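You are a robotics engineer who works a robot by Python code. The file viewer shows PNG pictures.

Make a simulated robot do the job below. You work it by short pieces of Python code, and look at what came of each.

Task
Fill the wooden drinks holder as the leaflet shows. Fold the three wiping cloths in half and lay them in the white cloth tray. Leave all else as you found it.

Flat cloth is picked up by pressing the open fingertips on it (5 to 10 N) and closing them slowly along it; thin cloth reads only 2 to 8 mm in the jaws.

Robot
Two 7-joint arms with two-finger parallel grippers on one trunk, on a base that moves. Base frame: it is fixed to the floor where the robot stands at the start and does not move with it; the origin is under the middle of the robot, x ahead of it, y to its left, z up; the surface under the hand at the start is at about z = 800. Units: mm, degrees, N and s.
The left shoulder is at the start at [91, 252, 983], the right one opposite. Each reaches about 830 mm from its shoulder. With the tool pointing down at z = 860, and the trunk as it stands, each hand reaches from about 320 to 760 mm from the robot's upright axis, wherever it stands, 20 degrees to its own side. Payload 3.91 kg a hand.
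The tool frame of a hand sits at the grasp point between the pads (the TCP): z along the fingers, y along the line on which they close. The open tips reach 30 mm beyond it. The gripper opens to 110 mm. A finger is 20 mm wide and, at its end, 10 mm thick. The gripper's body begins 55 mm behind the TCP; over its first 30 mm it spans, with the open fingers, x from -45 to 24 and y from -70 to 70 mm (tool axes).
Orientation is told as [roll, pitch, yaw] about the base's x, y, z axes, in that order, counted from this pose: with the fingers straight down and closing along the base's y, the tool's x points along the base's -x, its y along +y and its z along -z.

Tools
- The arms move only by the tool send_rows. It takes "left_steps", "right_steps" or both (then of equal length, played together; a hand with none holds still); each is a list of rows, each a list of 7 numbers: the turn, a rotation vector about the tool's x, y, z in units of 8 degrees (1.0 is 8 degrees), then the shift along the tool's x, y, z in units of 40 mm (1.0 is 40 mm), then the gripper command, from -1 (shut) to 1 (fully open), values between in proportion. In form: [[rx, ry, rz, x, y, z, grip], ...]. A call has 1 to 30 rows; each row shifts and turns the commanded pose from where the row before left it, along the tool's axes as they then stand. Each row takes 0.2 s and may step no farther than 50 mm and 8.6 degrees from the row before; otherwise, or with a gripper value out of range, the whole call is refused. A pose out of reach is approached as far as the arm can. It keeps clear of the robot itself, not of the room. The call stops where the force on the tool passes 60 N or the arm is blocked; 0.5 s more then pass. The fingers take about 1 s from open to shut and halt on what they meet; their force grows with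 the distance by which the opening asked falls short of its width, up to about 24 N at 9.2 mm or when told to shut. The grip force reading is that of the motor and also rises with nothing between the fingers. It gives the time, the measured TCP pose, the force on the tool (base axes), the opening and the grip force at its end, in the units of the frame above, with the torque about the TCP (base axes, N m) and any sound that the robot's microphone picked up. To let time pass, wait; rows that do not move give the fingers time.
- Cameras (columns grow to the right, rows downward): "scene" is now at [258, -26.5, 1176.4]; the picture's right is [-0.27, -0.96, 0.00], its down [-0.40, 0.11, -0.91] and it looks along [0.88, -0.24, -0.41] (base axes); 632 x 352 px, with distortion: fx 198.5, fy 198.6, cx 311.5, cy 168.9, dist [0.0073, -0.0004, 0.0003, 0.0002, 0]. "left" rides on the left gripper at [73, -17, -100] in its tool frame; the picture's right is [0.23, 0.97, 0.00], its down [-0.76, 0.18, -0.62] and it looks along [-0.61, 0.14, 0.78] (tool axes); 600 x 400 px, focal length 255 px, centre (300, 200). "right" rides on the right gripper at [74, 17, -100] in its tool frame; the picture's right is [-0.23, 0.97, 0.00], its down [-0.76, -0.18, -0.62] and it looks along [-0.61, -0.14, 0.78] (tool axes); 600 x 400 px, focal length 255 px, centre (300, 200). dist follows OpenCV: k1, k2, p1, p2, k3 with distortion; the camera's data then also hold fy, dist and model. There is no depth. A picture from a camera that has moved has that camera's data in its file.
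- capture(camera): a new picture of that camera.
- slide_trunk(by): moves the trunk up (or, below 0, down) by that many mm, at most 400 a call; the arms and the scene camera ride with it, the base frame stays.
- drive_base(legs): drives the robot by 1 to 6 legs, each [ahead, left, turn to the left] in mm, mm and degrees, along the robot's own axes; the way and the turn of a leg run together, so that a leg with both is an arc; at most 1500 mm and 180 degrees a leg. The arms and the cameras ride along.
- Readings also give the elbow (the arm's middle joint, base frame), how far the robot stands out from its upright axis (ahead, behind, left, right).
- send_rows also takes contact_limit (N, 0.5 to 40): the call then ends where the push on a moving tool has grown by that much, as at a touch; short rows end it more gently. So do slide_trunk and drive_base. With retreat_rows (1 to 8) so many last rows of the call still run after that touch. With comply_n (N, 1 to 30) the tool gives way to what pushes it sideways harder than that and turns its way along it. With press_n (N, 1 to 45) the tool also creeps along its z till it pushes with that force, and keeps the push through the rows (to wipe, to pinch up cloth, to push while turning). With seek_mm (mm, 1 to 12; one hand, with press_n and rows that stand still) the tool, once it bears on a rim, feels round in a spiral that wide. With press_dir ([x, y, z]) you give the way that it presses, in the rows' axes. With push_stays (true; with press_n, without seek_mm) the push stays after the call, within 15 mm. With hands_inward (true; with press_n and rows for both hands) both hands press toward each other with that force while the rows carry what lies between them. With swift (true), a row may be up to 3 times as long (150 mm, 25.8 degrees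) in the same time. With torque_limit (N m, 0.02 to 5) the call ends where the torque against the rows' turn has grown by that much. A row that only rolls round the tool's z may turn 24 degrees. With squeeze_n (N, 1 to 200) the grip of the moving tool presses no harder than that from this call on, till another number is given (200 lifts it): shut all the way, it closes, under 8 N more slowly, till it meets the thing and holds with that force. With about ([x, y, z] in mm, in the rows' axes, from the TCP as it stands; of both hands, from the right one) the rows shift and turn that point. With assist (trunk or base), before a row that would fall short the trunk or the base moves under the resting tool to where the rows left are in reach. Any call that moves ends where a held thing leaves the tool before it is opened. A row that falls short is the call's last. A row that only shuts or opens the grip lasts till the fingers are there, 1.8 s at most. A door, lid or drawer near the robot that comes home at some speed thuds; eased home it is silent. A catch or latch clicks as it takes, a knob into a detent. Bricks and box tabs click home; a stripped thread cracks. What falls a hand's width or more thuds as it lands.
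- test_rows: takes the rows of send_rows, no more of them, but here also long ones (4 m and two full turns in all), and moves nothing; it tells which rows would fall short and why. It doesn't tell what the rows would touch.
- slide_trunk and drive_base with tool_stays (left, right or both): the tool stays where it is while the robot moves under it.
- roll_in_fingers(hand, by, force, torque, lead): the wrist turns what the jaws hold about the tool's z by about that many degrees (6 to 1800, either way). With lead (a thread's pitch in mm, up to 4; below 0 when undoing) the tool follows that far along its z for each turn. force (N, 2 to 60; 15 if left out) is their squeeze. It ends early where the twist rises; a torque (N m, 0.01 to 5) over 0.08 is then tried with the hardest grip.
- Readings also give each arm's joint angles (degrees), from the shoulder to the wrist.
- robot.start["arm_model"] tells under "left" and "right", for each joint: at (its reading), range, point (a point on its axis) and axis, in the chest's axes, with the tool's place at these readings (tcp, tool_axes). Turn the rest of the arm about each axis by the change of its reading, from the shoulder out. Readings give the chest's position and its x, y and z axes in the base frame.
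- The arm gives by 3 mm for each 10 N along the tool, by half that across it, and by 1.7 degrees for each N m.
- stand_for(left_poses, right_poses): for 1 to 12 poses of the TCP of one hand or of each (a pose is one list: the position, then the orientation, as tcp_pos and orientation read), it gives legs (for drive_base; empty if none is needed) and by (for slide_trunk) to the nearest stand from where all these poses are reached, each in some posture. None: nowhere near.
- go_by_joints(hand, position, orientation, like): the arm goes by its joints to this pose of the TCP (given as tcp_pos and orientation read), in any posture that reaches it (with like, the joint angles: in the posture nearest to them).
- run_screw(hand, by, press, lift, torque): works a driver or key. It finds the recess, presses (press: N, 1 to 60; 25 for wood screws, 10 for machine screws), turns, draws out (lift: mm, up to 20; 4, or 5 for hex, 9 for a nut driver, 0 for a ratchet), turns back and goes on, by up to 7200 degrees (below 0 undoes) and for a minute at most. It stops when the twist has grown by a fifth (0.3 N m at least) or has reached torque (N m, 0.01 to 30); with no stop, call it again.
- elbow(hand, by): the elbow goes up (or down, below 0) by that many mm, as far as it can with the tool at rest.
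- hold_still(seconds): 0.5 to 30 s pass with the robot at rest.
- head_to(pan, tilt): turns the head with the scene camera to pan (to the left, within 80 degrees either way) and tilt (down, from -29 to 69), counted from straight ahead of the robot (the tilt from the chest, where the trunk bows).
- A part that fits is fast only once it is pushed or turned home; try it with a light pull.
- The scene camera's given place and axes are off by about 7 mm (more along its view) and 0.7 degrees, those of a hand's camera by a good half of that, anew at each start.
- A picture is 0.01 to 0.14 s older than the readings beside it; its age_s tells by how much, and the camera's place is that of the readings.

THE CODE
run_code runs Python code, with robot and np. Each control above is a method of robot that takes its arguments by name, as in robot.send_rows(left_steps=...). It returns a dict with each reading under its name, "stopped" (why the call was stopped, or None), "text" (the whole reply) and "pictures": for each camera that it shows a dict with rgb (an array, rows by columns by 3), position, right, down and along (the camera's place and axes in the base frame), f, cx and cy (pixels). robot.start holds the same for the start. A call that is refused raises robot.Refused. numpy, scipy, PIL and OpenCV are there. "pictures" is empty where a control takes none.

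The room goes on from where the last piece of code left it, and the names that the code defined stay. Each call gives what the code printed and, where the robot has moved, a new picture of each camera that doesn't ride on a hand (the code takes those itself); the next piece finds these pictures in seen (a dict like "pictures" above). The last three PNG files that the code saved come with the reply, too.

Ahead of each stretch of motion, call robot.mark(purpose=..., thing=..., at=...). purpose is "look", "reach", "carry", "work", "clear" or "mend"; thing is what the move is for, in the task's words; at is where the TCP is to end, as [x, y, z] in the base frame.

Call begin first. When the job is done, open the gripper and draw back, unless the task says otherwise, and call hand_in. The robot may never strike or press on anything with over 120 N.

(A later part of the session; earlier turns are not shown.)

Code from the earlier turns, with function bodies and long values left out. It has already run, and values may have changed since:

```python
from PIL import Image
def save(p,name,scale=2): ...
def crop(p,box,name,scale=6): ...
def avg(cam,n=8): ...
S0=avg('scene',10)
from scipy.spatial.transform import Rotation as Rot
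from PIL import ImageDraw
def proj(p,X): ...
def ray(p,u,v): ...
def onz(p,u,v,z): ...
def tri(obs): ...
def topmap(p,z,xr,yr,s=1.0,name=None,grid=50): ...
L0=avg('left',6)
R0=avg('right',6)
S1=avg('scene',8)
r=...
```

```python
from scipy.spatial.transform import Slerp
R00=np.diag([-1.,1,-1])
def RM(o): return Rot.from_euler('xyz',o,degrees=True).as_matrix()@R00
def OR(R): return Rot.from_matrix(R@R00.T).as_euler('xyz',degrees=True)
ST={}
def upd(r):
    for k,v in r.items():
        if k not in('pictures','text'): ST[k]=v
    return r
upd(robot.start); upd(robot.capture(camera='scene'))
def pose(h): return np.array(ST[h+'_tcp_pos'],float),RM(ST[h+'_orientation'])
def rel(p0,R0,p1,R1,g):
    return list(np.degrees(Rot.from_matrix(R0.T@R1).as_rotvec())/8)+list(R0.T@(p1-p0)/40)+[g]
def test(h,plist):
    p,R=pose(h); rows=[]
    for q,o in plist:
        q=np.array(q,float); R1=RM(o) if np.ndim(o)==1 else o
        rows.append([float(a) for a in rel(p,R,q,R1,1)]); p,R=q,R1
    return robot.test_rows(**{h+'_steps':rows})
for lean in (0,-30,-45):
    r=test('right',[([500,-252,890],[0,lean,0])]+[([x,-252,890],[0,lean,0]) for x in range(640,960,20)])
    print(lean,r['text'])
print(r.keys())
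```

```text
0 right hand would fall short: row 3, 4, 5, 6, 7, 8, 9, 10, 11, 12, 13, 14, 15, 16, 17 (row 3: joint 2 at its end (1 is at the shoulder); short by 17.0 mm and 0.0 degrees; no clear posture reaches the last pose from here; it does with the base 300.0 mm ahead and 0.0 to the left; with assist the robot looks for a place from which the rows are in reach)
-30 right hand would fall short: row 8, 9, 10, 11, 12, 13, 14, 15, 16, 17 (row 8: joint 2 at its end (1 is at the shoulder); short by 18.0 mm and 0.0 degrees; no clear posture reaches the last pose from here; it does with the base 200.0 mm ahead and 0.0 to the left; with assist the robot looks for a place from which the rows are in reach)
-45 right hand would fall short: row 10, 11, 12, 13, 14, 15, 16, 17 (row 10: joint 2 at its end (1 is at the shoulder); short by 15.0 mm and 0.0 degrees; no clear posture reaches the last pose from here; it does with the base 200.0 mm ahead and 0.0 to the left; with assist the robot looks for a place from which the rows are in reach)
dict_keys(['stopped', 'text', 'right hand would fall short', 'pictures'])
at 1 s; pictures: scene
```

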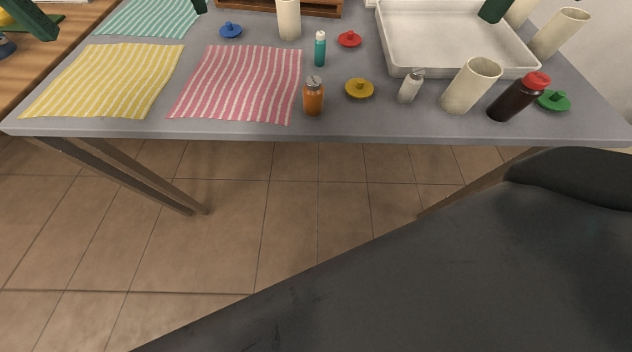

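```python
from scipy.optimize import least_squares
AM=robot.start['arm_model']
def fk_chest(h,q):
    m=AM[h]; R=np.eye(3); t=np.zeros(3); pts=[]; axs=[]
    for i in range(7):
        a=np.array(m['axis'][i]); a=a/np.linalg.norm(a); c=np.array(m['point'][i])
        pts.append(R@c+t); axs.append(R@a)
        th=np.radians(q[i]-m['at'][i]); K=np.array([[0,-a[2],a[1]],[a[2],0,-a[0]],[-a[1],a[0],0]])
        Ri=np.eye(3)+np.sin(th)*K+(1-np.cos(th))*K@K
        t=R@(c-Ri@c)+t; R=R@Ri
    T=np.array(m['tool_axes']).T
    return R@np.array(m['tcp'])+t,R@T,np.array(pts),np.array(axs)
def chest(): return np.array(ST['chest position']),np.array(ST['chest axes']).T
def fk(h,q,C=None):
    c,Rc=C or chest(); p,R,pts,axs=fk_chest(h,q); return Rc@p+c,Rc@R,pts@Rc.T+c
for h in AM:
    p,R,pts=fk(h,ST[h+'_joint angles']); print(h,p.round(1),OR(R).round(1),pts[3].round(),pts[5].round())
def ik(h,p,R,q0,C=None,it=80,wc=0.15):
    c,Rc=C or chest(); p=Rc.T@(np.array(p,float)-c); R=Rc.T@R
    rg=np.array(AM[h]['range']); mid=rg.mean(1); half=(rg[:,1]-rg[:,0])/2
    q=np.array(q0,float)
    for k in range(it):
        pp,RR,pts,axs=fk_chest(h,q)
        e=np.r_[(p-pp)/300,Rot.from_matrix(R@RR.T).as_rotvec()]
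        J=np.vstack([np.cross(axs,pp-pts).T/300,axs.T])
        Jp=J.T@np.linalg.inv(J@J.T+1e-3*np.eye(6))
        x=(q-mid)/half; g=-wc*x**5 if k<it-15 else 0*x
        N=np.eye(7)-np.linalg.pinv(J)@J
        dq=Jp@e+N@g; n=np.abs(dq).max()
        if n>0.3: dq*=0.3/n
        q=np.clip(q+np.degrees(dq),rg[:,0],rg[:,1])
    pp,RR,pts,axs=fk_chest(h,q)
    err=np.linalg.norm(p-pp)+100*np.linalg.norm(Rot.from_matrix(R@RR.T).as_rotvec())
    return q,err,np.minimum(q-rg[:,0],rg[:,1]-q).min(),Rc@pts[3]+c
rng=np.random.default_rng(0)
def iks(h,p,o,C=None,n=25):
    rg=np.array(AM[h]['range']); out=[]
    for i in range(n):
        q,e,m,el=ik(h,p,RM(o) if np.ndim(o)==1 else o,rng.uniform(rg[:,0],rg[:,1]),C)
        if e<2 and not any(np.abs(q-o_[0]).max()<25 for o_ in out): out.append((q,m,el))
    for q,m,el in sorted(out,key=lambda a:-a[1]): print('  ',q.round(),round(m),el.round())
for p,o in [([500,-252,890],[0,-30,0]),([780,-252,890],[0,-30,0]),([600,-252,830],[0,0,0]),([550,-100,830],[0,0,90]),([550,-100,830],[0,0,-90])]:
    print(p,o); iks('right',p,o)
for p,o in [([500,252,890],[0,-30,0]),([780,252,890],[0,-30,0]),([550,100,830],[0,0,-90])]:
    print(p,o); iks('left',p,o)
```

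```text
left [ 478.8   51.1 1054.9] [-0.4 -0.3  0.3] [ 397.  314. 1103.] [ 478.   52. 1245.]
right [ 377.  -332.5 1043.1] [-0.1 -0.5  0.2] [ 127. -510. 1191.] [ 375. -332. 1233.]
[500, -252, 890] [0, -30, 0]
   [ 129.   61.  -78.  131. -108.   89. -111.] 13 [ 279. -528.  998.]
   [  -5.  126.   49.  131.  -99.   63. -105.] 13 [ 249. -508. 1129.]
   [129.  61. -78. 131.  72. -89.  69.] 13 [ 279. -528.  996.]
   [ -7. 125.  51. 131.  80. -65.  75.] 13 [ 250. -511. 1122.]
[780, -252, 890] [0, -30, 0]
   [128.  25. -76.  54.  68. -75.  28.] 40 [ 405. -367.  995.]
   [115.  18. -44.  54.  42. -87.  20.] 28 [ 411. -337.  940.]
[600, -252, 830] [0, 0, 0]
   [ 132.   41.  -92.   86.  -86.   92. -135.] 23 [ 361. -447. 1008.]
   [126.  41. -82.  86.  89. -97.  45.] 18 [ 363. -446.  982.]
   [-33. 142.  65.  86. 107. -80.  43.] 5 [ 357. -437. 1066.]
   [ -33.  142.   64.   86.  -73.   79. -138.] 5 [ 357. -435. 1069.]
[550, -100, 830] [0, 0, 90]
   [132.  26. -91.  93.  95. -91. -23.] 24 [ 402. -371. 1010.]
   [136.  26. -96.  93. -82.  87. 156.] 16 [ 400. -370. 1030.]
[550, -100, 830] [0, 0, -90]
   [134.  26. -93.  93. -84.  89. -23.] 26 [ 401. -370. 1020.]
   [133.  26. -93.  93.  96. -90. 157.] 15 [ 402. -371. 1018.]
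[500, 252, 890] [0, -30, 0]
   [ -8. 125.  53. 131.  80. -66.  75.] 13 [ 252.  512. 1118.]
   [126.  60. -74. 131.  71. -91.  68.] 13 [281. 527. 988.]
   [  -4.  127.   48.  131.  -99.   63. -105.] 13 [ 248.  506. 1132.]
   [ 15. 147.  21. 131.  89. -36.  79.] 0 [ 224.  424. 1236.]
[780, 252, 890] [0, -30, 0]
   [128.  25. -77.  54.  68. -75.  28.] 40 [405. 367. 996.]
   [ 133.   26.  -89.   54. -102.   70. -150.] 22 [ 402.  370. 1018.]
   [109.  -6.  13.  54. -13. -94.  -7.] 17 [415. 223. 907.]
[550, 100, 830] [0, 0, -90]
   [131.  26. -90.  93.  94. -92. -23.] 23 [ 403.  371. 1009.]
   [132.  26. -91.  93. -85.  91. 157.] 15 [ 402.  371. 1010.]
at 1 s; pictures: none, as the robot has not moved
```

```python
S0['cam']='scene';S1['cam']='scene';L0['cam']='left';R0['cam']='right'
V={'S0':S0,'S1':S1,'L0':L0,'R0':R0}
OBS={'S0':dict(pNL=(381,548),pNR=(619,599),pFR=(656,431),yNL=(129,519),yNR=(339,545),yFR=(463,407),yFL=(326,396),tNL=(340,379),tNR=(467,396),sugar=(677,512),white=(886,513),teal=(689,417),ky=(769,508),kr=(740,411),kb=(543,380),cB=(1032,527),soy=(1176,567),kg=(1251,601)),
'S1':dict(pNL=(332,237),pNR=(579,250),pFR=(605,99),yNL=(36,236),yNR=(290,238),yFR=(369,90),yFL=(178,88),tNL=(186,69),tNR=(363,78),sugar=(627,160),white=(837,144),teal=(641,65),ky=(721,161),kr=(702,64),kb=(457,45),cB=(968,134),soy=(1078,155),kg=(1122,186),cC=(1149,29)),
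'L0':dict(pNR=(381,128),pNL=(684,356),yNR=(727,378),sugar=(203,173),teal=(135,365),ky=(30,128),kr=(38,361)),
'R0':dict(pNR=(1001,249),white=(620,350),ky=(742,362),cB=(443,311),soy=(273,241),kg=(124,224),cC=(68,481))}
def adj(p,d,e=None):
    # d: mount error (3 mm, 3 deg) in camera axes ; e: per-view error in base axes
    M=np.stack([p['right'],p['down'],p['along']],1); U,_,Vt=np.linalg.svd(M); M=U@Vt
    pos=p['position']+M@d[:3]; M=M@Rot.from_rotvec(np.radians(d[3:])).as_matrix()
    if e is not None: pos=pos+e[:3]; M=Rot.from_rotvec(np.radians(e[3:])).as_matrix()@M
    q=dict(p); q.update(position=pos,right=M[:,0],down=M[:,1],along=M[:,2]); return q
names=sorted({k for o in OBS.values() for k in o})
X0={n:tri([(V[v],OBS[v][n][0]/2,OBS[v][n][1]/2) for v in OBS if n in OBS[v]])[0] for n in names}
cams=['scene','left','right']
def unpack(x):
    return {c:x[6*i:6*i+6] for i,c in enumerate(cams)},x[18],{n:x[19+3*i:22+3*i] for i,n in enumerate(names)}
def res(x):
    D,zt,X=unpack(x); r=[]
    for v in OBS:
        p=adj(V[v],D[V[v]['cam']])
        for n,uv in OBS[v].items(): r+=list((proj(p,X[n])-(np.array(uv)/2-.25))/0.6)
    r+=list(D['scene']/[4,4,7,.5,.5,.5])+list(D['left']/[3.5,3.5,4.5,.4,.4,.4])+list(D['right']/[3.5,3.5,4.5,.4,.4,.4])
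    for n in names:
        if n[1] in 'NF': r.append((X[n][2]-zt-1.5)/1)
    for n in ['kr','kb','kg']: r.append((X[n][2]-X['ky'][2]))
    r.append(X['cB'][2]-X['cC'][2]); r.append((zt-800)/6)
    return np.array(r)
s=least_squares(res,np.r_[np.zeros(18),800,np.concatenate([X0[n] for n in names])],loss='soft_l1')
D,zt,X=unpack(s.x); print(s.cost,zt); print({k:v.round(2) for k,v in D.items()})
TY=-24.
RT=Rot.from_euler('z',TY,degrees=True).as_matrix()
def B(p): return RT@np.array(p,float)
def T(p): return RT.T@np.array(p,float)
for n in names: print(n,X[n].round(),T(X[n]).round())
print(res(s.x).round(1))
```

```text
27.076938731839782 802.6040346261967
{'scene': array([-2.89, -2.36,  5.59,  0.41, -0.44, -0.78]), 'left': array([-3.49, -8.7 ,  9.09, -0.07, -0.13,  0.37]), 'right': array([-0.28, -5.35,  7.34, -0.02,  0.11,  0.21])}
cB [ 415. -428.  893.] [ 553. -222.  893.]
cC [ 480. -737.  893.] [ 738. -478.  893.]
kb [876. -45. 831.] [818. 315. 831.]
kg [ 347. -617.  831.] [ 568. -423.  831.]
kr [ 709. -330.  831.] [782. -13. 831.]
ky [ 534. -264.  831.] [595. -24. 831.]
pFR [ 728. -201.  804.] [747. 112. 804.]
pNL [611. 144. 804.] [500. 380. 804.]
pNR [498. -85. 804.] [489. 125. 804.]
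soy [ 361. -493.  892.] [ 530. -303.  892.]
sugar [ 518. -147.  876.] [533.  77. 876.]
tNL [1013.  314.  804.] [797. 699. 804.]
tNR [899.  88. 804.] [786. 446. 804.]
teal [ 652. -217.  878.] [684.  67. 878.]
white [ 473. -343.  870.] [ 572. -121.  870.]
yFL [962. 319. 804.] [749. 682. 804.]
yFR [865.  86. 804.] [756. 430. 804.]
yNL [722. 423. 804.] [487. 680. 804.]
yNR [624. 185. 804.] [495. 423. 804.]
[-1.1 -0.  -0.5 -0.3  0.  -0.3  0.7 -0.1  0.4  0.7  0.9 -0.1 -0.5 -1.1
 -0.4  0.8 -2.1  0.3 -0.2 -1.2 -0.2 -0.8  0.1  0.1  0.4  1.   0.7  0.2
 -0.2  0.1 -0.8 -0.2 -0.9  1.   2.4 -1.2  0.6 -0.8 -0.4  0.4 -0.   0.2
 -0.5  0.8 -0.6  0.3 -0.6  0.3  0.4  0.4  0.2 -0.7  0.9 -0.5  0.4  0.2
 -0.4 -0.9 -0.6  0.5  1.4 -0.2 -0.1  0.2  0.1 -0.1  2.   0.7  0.7 -0.3
 -1.2 -0.   0.   0.  -0.4 -0.1 -0.  -0.2 -0.4  0.4  0.2 -0.2 -0.3  0.2
  0.4 -0.2  0.1  0.2 -0.2 -0.1 -0.3 -2.7  0.3  2.5  0.1  0.  -0.1  0.
  0.2 -0.1 -0.   0.  -0.7 -0.6  0.8  0.8 -0.9 -1.6 -1.  -2.5  2.  -0.2
 -0.3  0.9 -0.1 -1.5  1.6 -0.1  0.3  0.5  0.  -0.1  0.  -0.1 -0.   0.1
  0.   0.   0.1  0.2 -0.  -0.1 -0.   0.4]
at 1 s; pictures: none, as the robot has not moved
```

```python
def overlay(p,curves,box=None,scale=3,name=None,pts=None):
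    im=Image.fromarray(p['rgb']); box=box or (0,0,im.width,im.height)
    im=im.crop(box); im=im.resize((im.width*scale,im.height*scale),Image.BICUBIC); Dd=ImageDraw.Draw(im)
    for c in curves:
        uv=(proj(p,np.array(c,float))+.5-np.array(box[:2]))*scale
        Dd.line([tuple(a) for a in uv],fill=(255,0,255),width=1)
    if pts is not None:
        for a in pts:
            a=(np.array(a)+.5-np.array(box[:2]))*scale; Dd.ellipse([a[0]-1.5,a[1]-1.5,a[0]+1.5,a[1]+1.5],fill=(0,255,0))
    if name: im.save(name)
    return im
def fingers(p,R,w=110):
    cs=[]
    for s in(-1,1):
        y0=s*w/2;y1=s*(w/2+10)
        cs.append([[-10,y0,30],[10,y0,30],[10,y1,30],[-10,y1,30],[-10,y0,30]])
        cs.append([[10,y0,30],[10,y0,-30]]); cs.append([[-10,y0,30],[-10,y0,-30]])
    return [np.array(c)@R.T+p for c in cs]
overlay(L0,fingers(*pose('left')),(100,90,520,300),3,'a.png')
overlay(R0,fingers(*pose('right')),(100,90,520,300),3,'b.png')
overlay(adj(S0,D['scene']),fingers(*pose('right'))+fingers(*pose('left')),(80,120,632,290),3,'c.png')
```

```text
at 1 s; pictures: a.png, b.png, c.png
```

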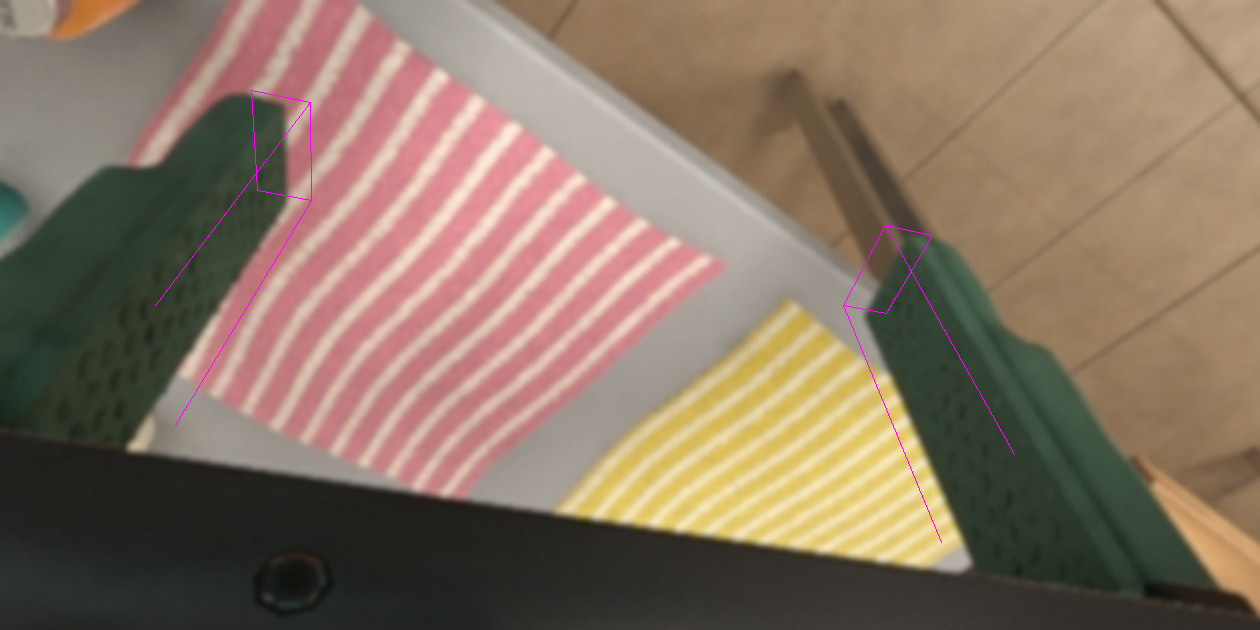

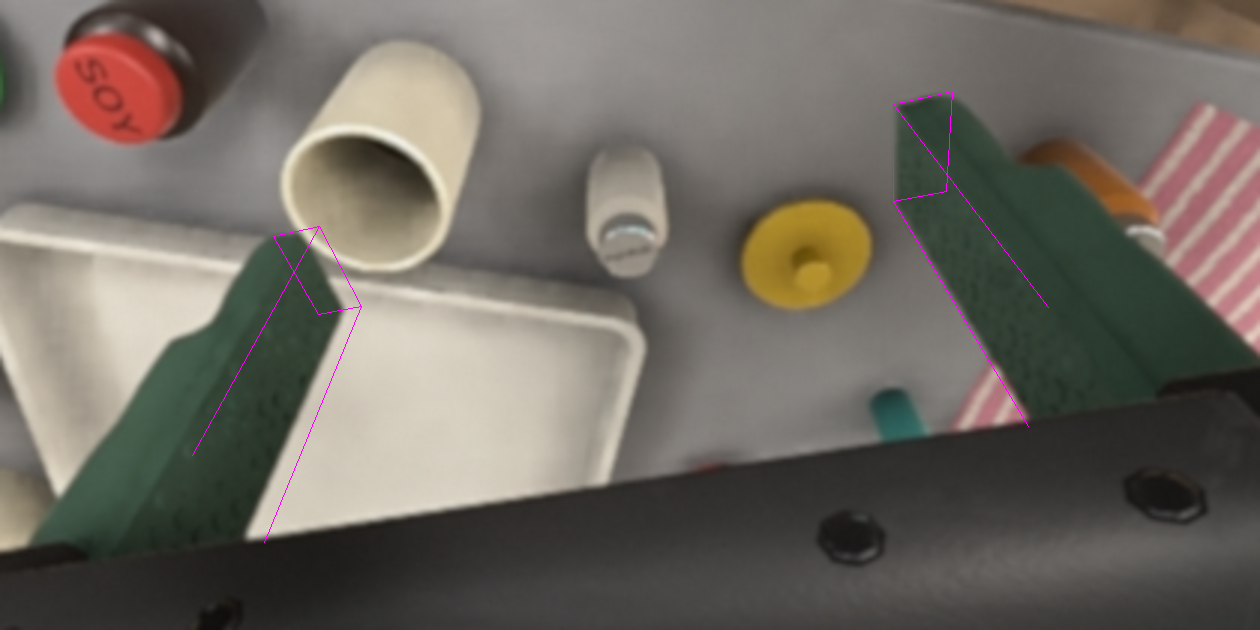

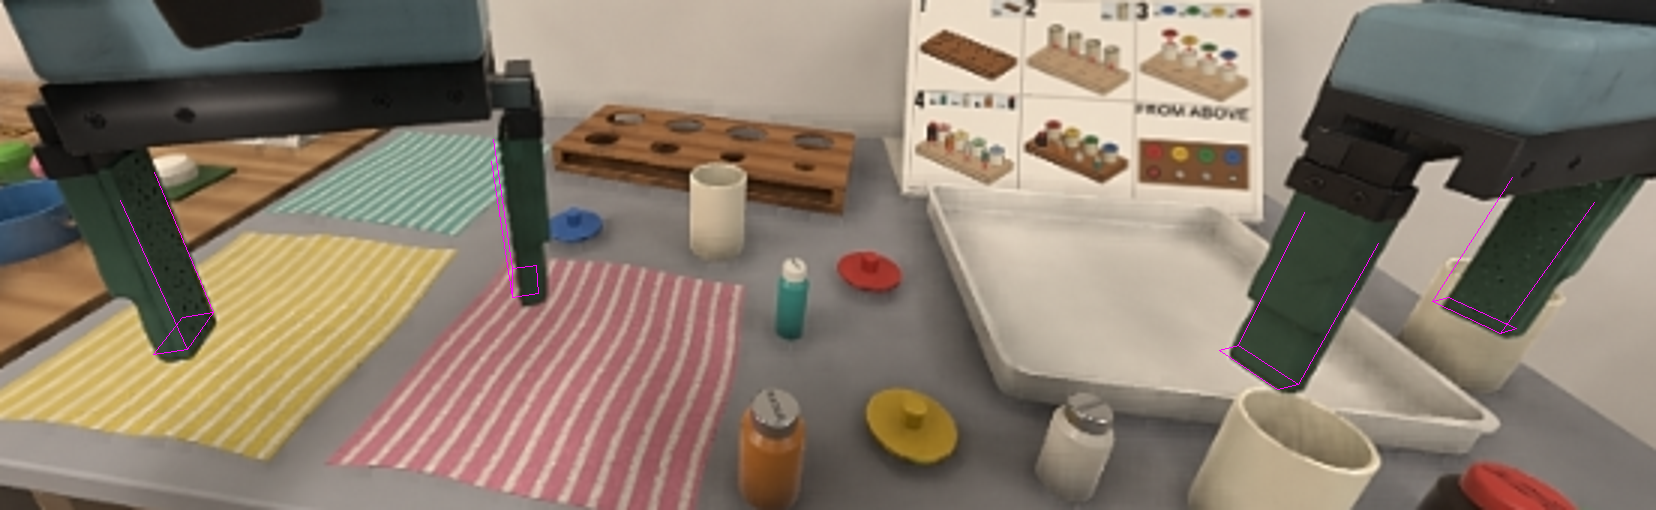

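```python
A0=adj(S0,D['scene']); A1=adj(S1,D['scene']); AR=adj(R0,D['right'])
def hp(x,y): return (x+.5)/9-.5+250,(y+.5)/9-.5+140
def height_at(p,uv,xy):
    d=ray(p,*uv); t=(np.array(xy[:2])-p['position'][:2])@d[:2]/(d[:2]@d[:2]); return (p['position']+t*d)[2]
b1=onz(A0,*hp(997,463),zt); b2=onz(A0,*hp(137,327),zt)
print(T(b1).round(),T(b2).round(),height_at(A0,hp(1004,386),b1),height_at(A0,hp(128,258),b2))
zh=843
for n,uv in dict(b1=(348,175),b2=(524,196),b3=(710,219),b4=(910,245),f1=(275,236),f2=(466,263),f3=(668,290),f4=(884,319),NL=(128,258),NR=(1004,386),FR=(1037,220),FL=(288,134)).items():
    print(n,T(onz(A0,*hp(*uv),zh)).round())
print('cupA',T(onz(A0,*hp(625,345),893)).round())
print('wall',T(onz(A0,*hp(1080,236),zt)).round(),T(onz(A0,*hp(180,174),zt)).round())
print('cupD',T(onz(AR,143/2,581/2,893)).round())
print('tray',tri([(A0,829/2,490/2),(A1,781/2,137/2),(AR,627/2,400/2)]))
for n,uv in dict(NL=(827,492),NR=(1163,524),FL=(778,365),FR=(968,377)).items(): print(n,T(onz(A0,uv[0]/2,uv[1]/2,832)).round())
print('leaflet',T(onz(A0,759/2,371/2,zt)).round(),T(onz(A0,1002/2,387/2,zt)).round())
```

```text
[915.   6. 803.] [973. 401. 803.] 838.3397840068509 838.4643400626101
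b1 [1083.  327.  843.]
b2 [1072.  233.  843.]
b3 [1059.  138.  843.]
b4 [1044.   43.  843.]
f1 [1000.  340.  843.]
f2 [985. 244. 843.]
f3 [973. 150. 843.]
f4 [960.  55. 843.]
NL [963. 398. 843.]
NR [906.   8. 843.]
FR [1087.  -19.  843.]
FL [1137.  376.  843.]
cupA [816. 150. 893.]
wall [1169.  -53.  803.] [1168.  452.  803.]
cupD [ 866. -472.  893.]
tray (array([ 549.05526729, -351.76450836,  825.445803  ]), [array([-1.2, -1.1]), array([ 0.8, -0.1]), array([-0.2, -1.5])])
NL [631. -93. 832.]
NR [ 646. -428.  832.]
FL [946. -97. 832.]
FR [ 960. -421.  832.]
leaflet [972. -71. 803.] [ 990. -502.  803.]
at 1 s; pictures: none, as the robot has not moved
```

```python
def sf(**kw):
    r=robot.stand_for(**kw)
    if not r.get('legs') and r.get('legs')!=[]: return r['text']
    x,y,hd=ST['robot x, y, heading']
    for a,l,t in r['legs']:
        c,s_=np.cos(np.radians(hd)),np.sin(np.radians(hd)); x+=a*c-l*s_; y+=a*s_+l*c; hd+=t
    return T([x,y,0])[:2].round(),round(hd-TY),r['by']
def PZ(u,v,z,lean=0,yaw=0): return [float(a) for a in B([u,v,z])]+[0,-lean,yaw+TY]
for u in (1000,1100,1150,1250,1400,1600):
    print(u,sf(right_poses=[PZ(u,0,900,30)]),sf(right_poses=[PZ(u,0,900,0)]))
print(sf(left_poses=[PZ(1093,330,890,30,-8),PZ(1082,235,890,30,-8)],right_poses=[PZ(1069,139,890,30,8),PZ(1054,43,890,30,8)]))
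print(sf(left_poses=[PZ(1093,330,890,0,-8),PZ(1082,235,890,0,-8)],right_poses=[PZ(1069,139,890,0,8),PZ(1054,43,890,0,8)]))
print(sf(left_poses=[PZ(920,665,830,0,-90)],right_poses=[PZ(920,480,830,0,90)]))
print(sf(left_poses=[PZ(620,650,830,0,-90)],right_poses=[PZ(620,460,830,0,90)]))
print(sf(left_poses=[PZ(800,-165,850,0,-90)],right_poses=[PZ(800,-355,850,0,90)]))
```

```text
1000 (array([236.,  27.]), 24, 0.0) (array([310., 225.]), 24, 0.0)
1100 (array([310., 225.]), 24, 0.0) (array([447., 287.]), 24, 200.0)
1150 (array([409., 188.]), 24, 200.0) (array([372.,  89.]), 54, 200.0)
1250 (array([372.,  89.]), 54, 200.0) (array([ 812., -700.]), 114, 100.0)
1400 legs: None
by: None legs: None
by: None
1600 legs: None
by: None legs: None
by: None
(array([478., 219.]), -6, 200.0)
(array([478., 219.]), -6, 200.0)
(array([416., 356.]), 24, 200.0)
(array([242., 194.]), 24, 100.0)
(array([ 328., -178.]), 9, 0.0)
at 1 s; pictures: scene
```

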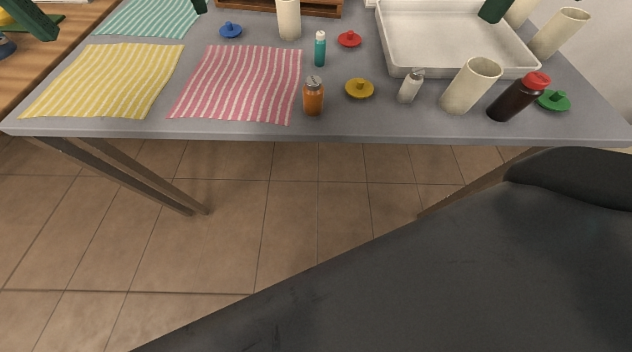

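```python
def brief(r,hs=('left','right')):
    upd(r)
    s='t=%.1f stopped=%s'%(r['clock'],r['stopped'])
    for h in hs:
        if h+'_tcp_pos' not in r: continue
        o=np.array(r[h+'_orientation'])-[0,0,TY]
        s+='\n %s T%s o%s F%s M%s w=%.1f gf=%.1f q=%s'%(h,T(r[h+'_tcp_pos']).round(1),o.round(1),T(r[h+'_force']).round(1),T(r[h+'_moment']).round(2),r[h+'_gripper_width'],r[h+'_gripper_force'],np.round(r[h+'_joint angles']).astype(int))
    x,y,hd=ST['robot x, y, heading']; s+='\n base T%s hd %.1f'%(T([x,y,0])[:2].round(),hd-TY)
    known=set(robot.start.keys())
    for k in r:
        if k not in known: s+='\n %s: %s'%(k,r[k])
    extra=[l for l in r['text'].split('\n') if l.split(':')[0] not in r]
    if extra: s+='\n '+' | '.join(extra)
    print(s); return r
robot.mark(purpose='reach',thing='cups for the drinks holder',at=[479,50,1254])
r=robot.slide_trunk(by=200); upd(r); print(r['text'])
```

```text
clock: 4.5
left_tcp_pos: [479.5, 50.3, 1253.5]
left_orientation: [-0.3, -0.1, 0.3]
left_force: [0.3, 0.4, 0.4]
left_moment: [-0.07, 0.03, 0.01]
left_gripper_width: 110.0
left_gripper_force: 0.1
left_joint angles: [132.0, 13.1, -72.1, 76.6, -74.6, 115.1, -109.5]
left_elbow: [358.1, 299.1, 1303.9]
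right_tcp_pos: [377.6, -333.6, 1241.8]
right_orientation: [-0.2, -0.4, 0.1]
right_force: [-0.2, 0.3, 0.0]
right_moment: [-0.05, -0.02, 0.0]
right_gripper_width: 110.0
right_gripper_force: 0.0
right_joint angles: [13.8, 132.3, 29.5, 109.8, 134.7, -89.7, 34.1]
right_elbow: [110.0, -488.0, 1411.0]
trunk travel left (down, up): [-441.0, 73.0]
robot x, y, heading: [0.6, 2.0, 0.4]
stands out: [530.0, 280.0, 370.0, 570.0]
chest position: [32.6, -0.1, 1189.7]
chest axes: [[0.9276, 0.0001, -0.3736], [0.0, 1.0, 0.0001], [0.3736, 0.0, 0.9276]]
head pan, tilt: [-23.0, 61.9]
at 4 s; pictures: scene
```

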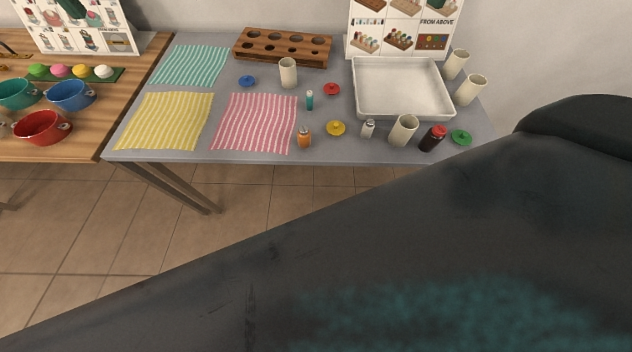

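```python
S2=avg('scene',8); S2['cam']='scene'; crop(S2,(90,0,520,180),'s2.png',3)
def Cat(u,v,hd,cx=32.6,cz=1189.7,bow=21.9):
    Rz=Rot.from_euler('z',hd+TY,degrees=True).as_matrix()
    return B([u,v,0])+Rz@[cx,0,cz],Rz@Rot.from_euler('y',bow,degrees=True).as_matrix()
def RL(lean,yaw): return RM([0,-lean,yaw+TY])
qn=[100,30,-80,80,80,-80,45]
def chk(h,C,u,v,z,lean,yaw,q0=qn):
    q,e,m,el=ik(h,B([u,v,z]),RL(lean,yaw),q0,C); print(h,(u,v,z,lean,yaw),q.round(),'err %.1f marg %.0f'%(e,m),T(el).round()); return q
C=Cat(420,180,0)
for a in [('left',1093,330,900,15,-8),('left',1082,235,900,15,-15),('right',1069,139,900,15,15),('right',1054,43,900,15,10),('left',1093,330,980,15,-8),('left',816,150,880,15,-20),('right',866,-472,880,15,-45),('right',738,-478,880,15,-50),('left',782,-13,840,15,-40),('right',818,315,840,15,40),('right',684,67,870,15,20),('right',568,-423,840,15,-60)]:
    chk(a[0],C,*a[1:])
C=Cat(200,-130,0)
for a in [('left',553,-222,880,15,-30),('right',738,-478,880,15,-10),('right',866,-472,880,15,-10),('left',816,150,880,15,0),('right',553,-222,880,15,10)]:
    chk(a[0],C,*a[1:])
```

```text
left (1093, 330, 900, 15, -8) [ 97.  18. -80.  58.  68. -74.  32.] err 0.0 marg 41 [ 788.  507. 1106.]
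left (1082, 235, 900, 15, -15) [ 98.   7. -81.  52.  67. -74.  31.] err 0.0 marg 30 [ 796.  443. 1106.]
right (1069, 139, 900, 15, 15) [ 98.   7. -82.  56.  67. -75.  35.] err 0.0 marg 30 [ 796.  -84. 1106.]
right (1054, 43, 900, 15, 10) [ 97.  23. -83.  72.  67. -75.  40.] err 0.0 marg 40 [ 780. -175. 1106.]
left (1093, 330, 980, 15, -8) [106.  20. -82.  61.  74. -80.  34.] err 0.0 marg 35 [ 793.  516. 1154.]
left (816, 150, 880, 15, -20) [ 98.  12. -98. 110.  59. -82.  81.] err 0.0 marg 33 [ 793.  472. 1101.]
right (866, -472, 880, 15, -45) [ 78.  82. -72.  81.  77. -63.  47.] err 0.0 marg 52 [ 537. -398. 1149.]
right (738, -478, 880, 15, -50) [ 70. 103. -78. 101.  79. -50.  57.] err 0.0 marg 43 [ 442. -403. 1218.]
left (782, -13, 840, 15, -40) [ 86. -13. -94.  83.  52. -81.  58.] err 0.0 marg 10 [ 756.  326. 1042.]
right (818, 315, 840, 15, 40) [ 89.  -3. -94.  90.  54. -79.  55.] err 0.0 marg 20 [ 774.  -24. 1049.]
right (684, 67, 870, 15, 20) [  88.   36. -103.  144.   42.  -92.   92.] err 19.3 marg 0 [ 730. -245. 1061.]
right (568, -423, 840, 15, -60) [ 58. 119. -96. 124.  48. -29.  96.] err 0.0 marg 20 [ 389. -377. 1291.]
left (553, -222, 880, 15, -30) [ 98.   2. -99. 107.  59. -82.  79.] err 0.0 marg 25 [ 574.  103. 1097.]
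right (738, -478, 880, 15, -10) [ 89.  57. -79.  99.  64. -74.  53.] err 0.0 marg 41 [ 441. -647. 1107.]
right (866, -472, 880, 15, -10) [ 94.  36. -77.  60.  68. -72.  34.] err 0.0 marg 43 [ 525. -555. 1099.]
left (816, 150, 880, 15, 0) [ 93.  41. -80.  80.  67. -73.  40.] err 0.0 marg 42 [ 509.  317. 1098.]
right (553, -222, 880, 15, 10) [ 96.  33. -99. 132.  53. -87.  92.] err 0.0 marg 12 [ 535. -536. 1095.]
at 4 s; pictures: s2.png
```

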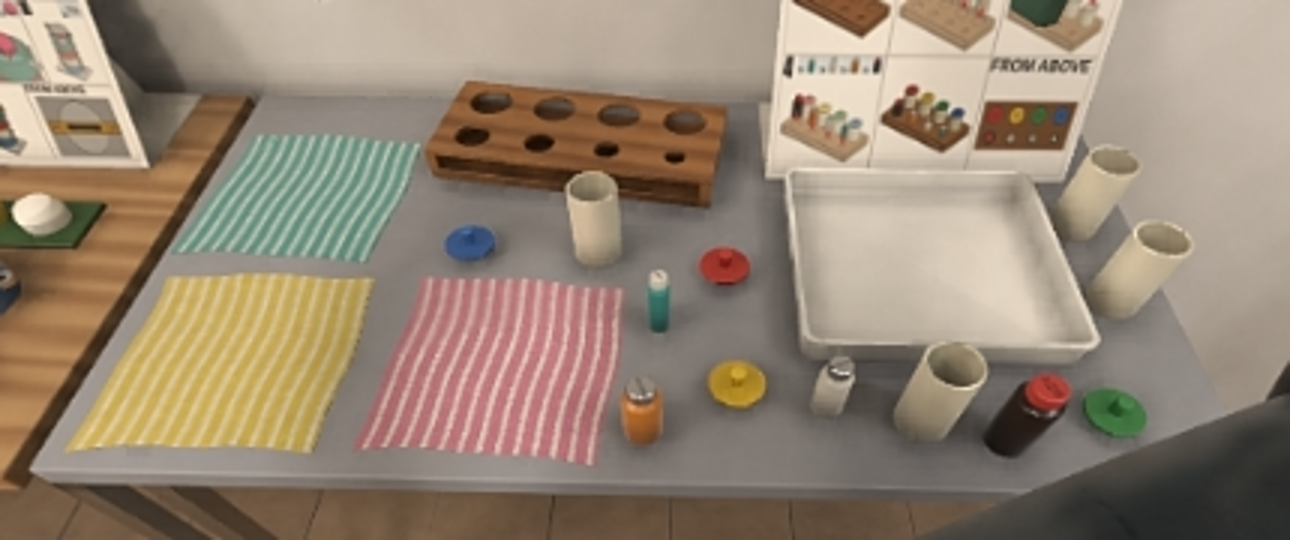

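```python
def base_now():
    # pose of the base from the chest reading
    c,Rc=chest(); hd=np.degrees(np.arctan2(-Rc[0,1],Rc[1,1])); return np.array(ST['robot x, y, heading'][:2]),ST['robot x, y, heading'][2]
def leg(u,v,hd,frm=None):
    p,h0=frm or base_now(); th=np.radians(hd+TY-h0)
    d=Rot.from_euler('z',-h0,degrees=True).as_matrix()[:2,:2]@(B([u,v,0])[:2]-p)
    if abs(th)>1e-3:
        Vm=np.array([[np.sin(th),-(1-np.cos(th))],[1-np.cos(th),np.sin(th)]])/th; d=np.linalg.solve(Vm,d)
    return [float(d[0]),float(d[1]),float(np.degrees(th))]
def drive(u,v,hd,**kw):
    return brief(robot.drive_base(legs=[leg(u,v,hd)],**kw))
def mark(purpose,thing,uvz): robot.mark(purpose=purpose,thing=thing,at=[float(round(a,1)) for a in B(uvz)])
def gj(h,uvz,lean,yaw,like):
    return brief(robot.go_by_joints(hand=h,position=[float(a) for a in B(uvz)],orientation=[0,-lean,yaw+TY],like=[float(a) for a in like]),(h,))
C=Cat(170,-110,0)
qL=chk('left',C,540,-205,975,15,-55); chk('left',C,553,-222,878,15,-55,qL)
qR=chk('right',C,715,-474,975,15,-10); chk('right',C,738,-478,878,15,-10,qR)
mark('reach','cups',[540,-205,975])
drive(170,-110,0)
robot.head_to(pan=0,tilt=62); upd(robot.capture(camera='scene'))
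print(ST['chest position'],ST['chest axes'],ST['robot x, y, heading'])
```

```text
left (540, -205, 975, 15, -55) [111.   5. -93. 108.  76. -78.  50.] err 0.0 marg 28 [ 555.  140. 1173.]
left (553, -222, 878, 15, -55) [ 95.   2. -95.  99.  62. -77.  45.] err 0.0 marg 25 [ 540.  126. 1084.]
right (715, -474, 975, 15, -10) [102.  60. -81. 100.  74. -81.  50.] err 0.0 marg 34 [ 410. -637. 1155.]
right (738, -478, 878, 15, -10) [ 89.  55. -78.  90.  66. -72.  47.] err 0.0 marg 43 [ 422. -618. 1106.]
t=6.9 stopped=None
 left T[ 650.9  -67.3 1254.3] o[-0.3 -0.2  0.2] F[ 0.  -0.5  0.4] M[0.05 0.   0.01] w=110.0 gf=0.1 q=[ 132   13  -72   77  -74  115 -110]
 right T[ 548.8 -450.4 1242.3] o[-0.1 -0.5  0. ] F[ 0.3 -0.4  0.1] M[0.04 0.05 0.  ] w=110.0 gf=0.0 q=[ 14 132  30 110 135 -90  34]
 base T[ 173. -117.] hd 0.0
[139.4, -190.1, 1189.7] [[0.8469, -0.3783, -0.3737], [0.4081, 0.9129, 0.0005], [0.341, -0.153, 0.9275]] [110.6, -176.8, -24.0]
at 8 s; pictures: scene
```

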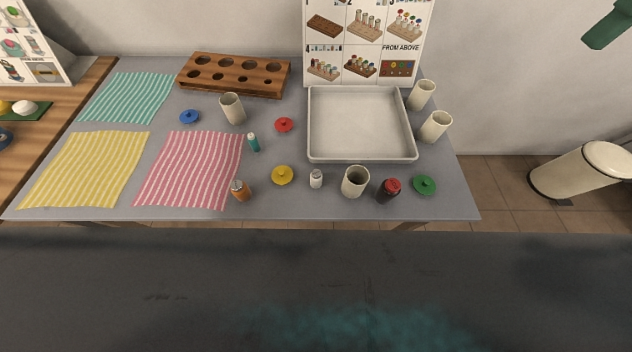

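```python
S3=avg('scene',8); S3['cam']='scene'; crop(S3,(0,30,500,230),'s3.png',3)
for h,q1 in (('right',qR),('left',qL)):
    q0=np.array(ST[h+'_joint angles'])
    for t in np.linspace(0,1,9):
        p,R,pts=fk(h,q0+(q1-q0)*t); print(h,T(p).round(),T(pts[5]).round(),T(pts[3]).round())
```

```text
right [ 549. -451. 1242.] [ 547. -450. 1432.] [ 281. -605. 1411.]
right [ 549. -533. 1229.] [ 529. -540. 1418.] [ 241. -643. 1373.]
right [ 547. -596. 1193.] [ 515. -611. 1380.] [ 218. -672. 1323.]
right [ 552. -631. 1141.] [ 515. -654. 1326.] [ 214. -692. 1269.]
right [ 570. -636. 1084.] [ 533. -667. 1268.] [ 230. -701. 1217.]
right [ 601. -616. 1033.] [ 565. -649. 1217.] [ 263. -701. 1175.]
right [ 638. -577.  996.] [ 604. -605. 1181.] [ 309. -690. 1149.]
right [ 678. -529.  976.] [ 641. -543. 1162.] [ 360. -671. 1142.]
right [ 716. -482.  974.] [ 668. -473. 1158.] [ 411. -644. 1154.]
left [ 651.  -68. 1254.] [ 650.  -67. 1444.] [ 531.  182. 1305.]
left [ 601. -165. 1237.] [ 645.  -90. 1406.] [ 538.  175. 1289.]
left [ 552. -241. 1259.] [ 636. -110. 1367.] [ 543.  169. 1274.]
left [ 536. -293. 1295.] [ 624. -128. 1328.] [ 548.  163. 1257.]
left [ 563. -327. 1307.] [ 608. -143. 1291.] [ 552.  157. 1241.]
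left [ 608. -343. 1267.] [ 588. -155. 1254.] [ 555.  151. 1224.]
left [ 632. -335. 1173.] [ 566. -163. 1220.] [ 557.  145. 1207.]
left [ 608. -292. 1059.] [ 541. -169. 1188.] [ 558.  139. 1190.]
left [ 542. -212.  975.] [ 514. -172. 1158.] [ 558.  133. 1173.]
at 8 s; pictures: s3.png
```

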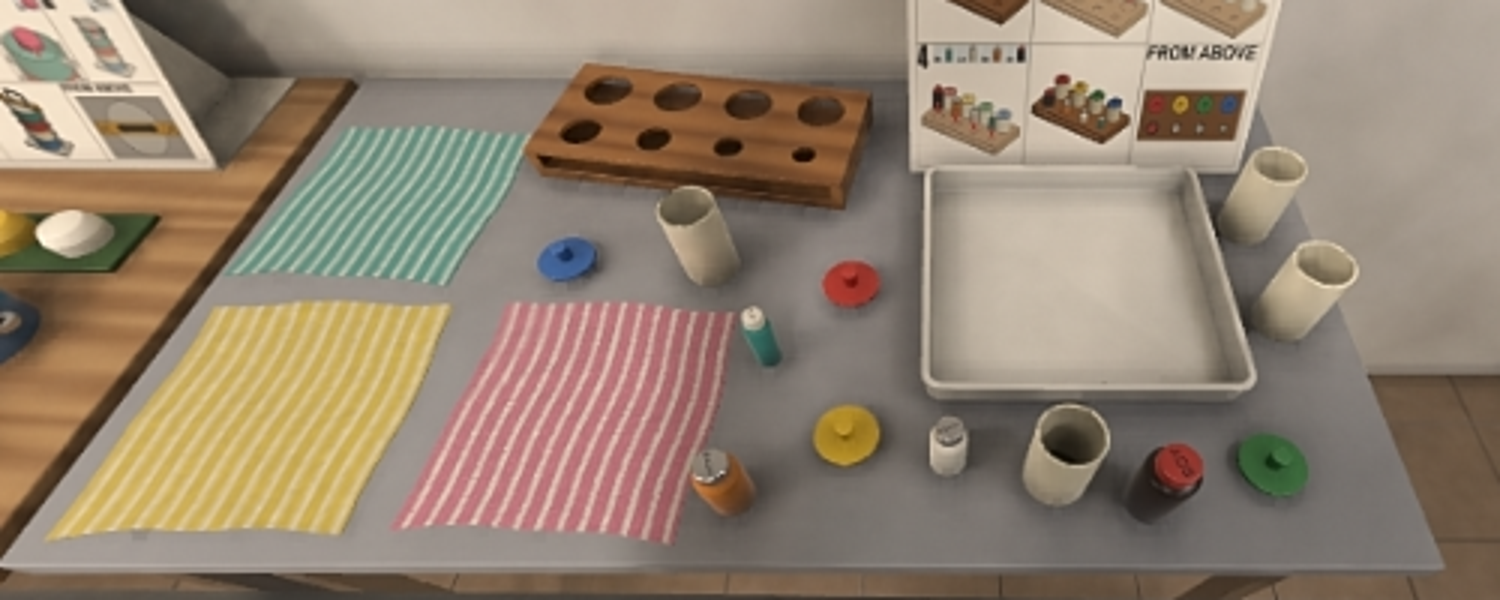

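```python
mark('reach','cup right of the tray',[715,-476,975])
gj('right',[715,-476,975],15,-10,qR)
R1=avg('right',6); R1['cam']='right'
mark('reach','cup in front of the tray',[540,-203,975])
gj('left',[540,-203,975],15,-55,qL)
L1=avg('left',6); L1['cam']='left'
save(R1,'r1.png');save(L1,'l1.png')
```

```text
t=12.3 stopped=None
 right T[ 714.8 -476.2  975.5] o[  0.  -15.2 -10.1] F[-0.2  0.4  0.6] M[-0.04  0.    0.  ] w=110.0 gf=0.1 q=[ 99  60 -78 101  72 -83  50]
 base T[ 173. -117.] hd 0.0
t=17.8 stopped=None
 left T[ 539.5 -202.7  974.9] o[ -0.1 -15.1 -54.9] F[-0.2 -0.2  0. ] M[ 0.02 -0.02  0.01] w=110.0 gf=0.0 q=[109   7 -92 110  75 -79  50]
 base T[ 173. -117.] hd 0.0
at 18 s; pictures: scene, r1.png, l1.png
```

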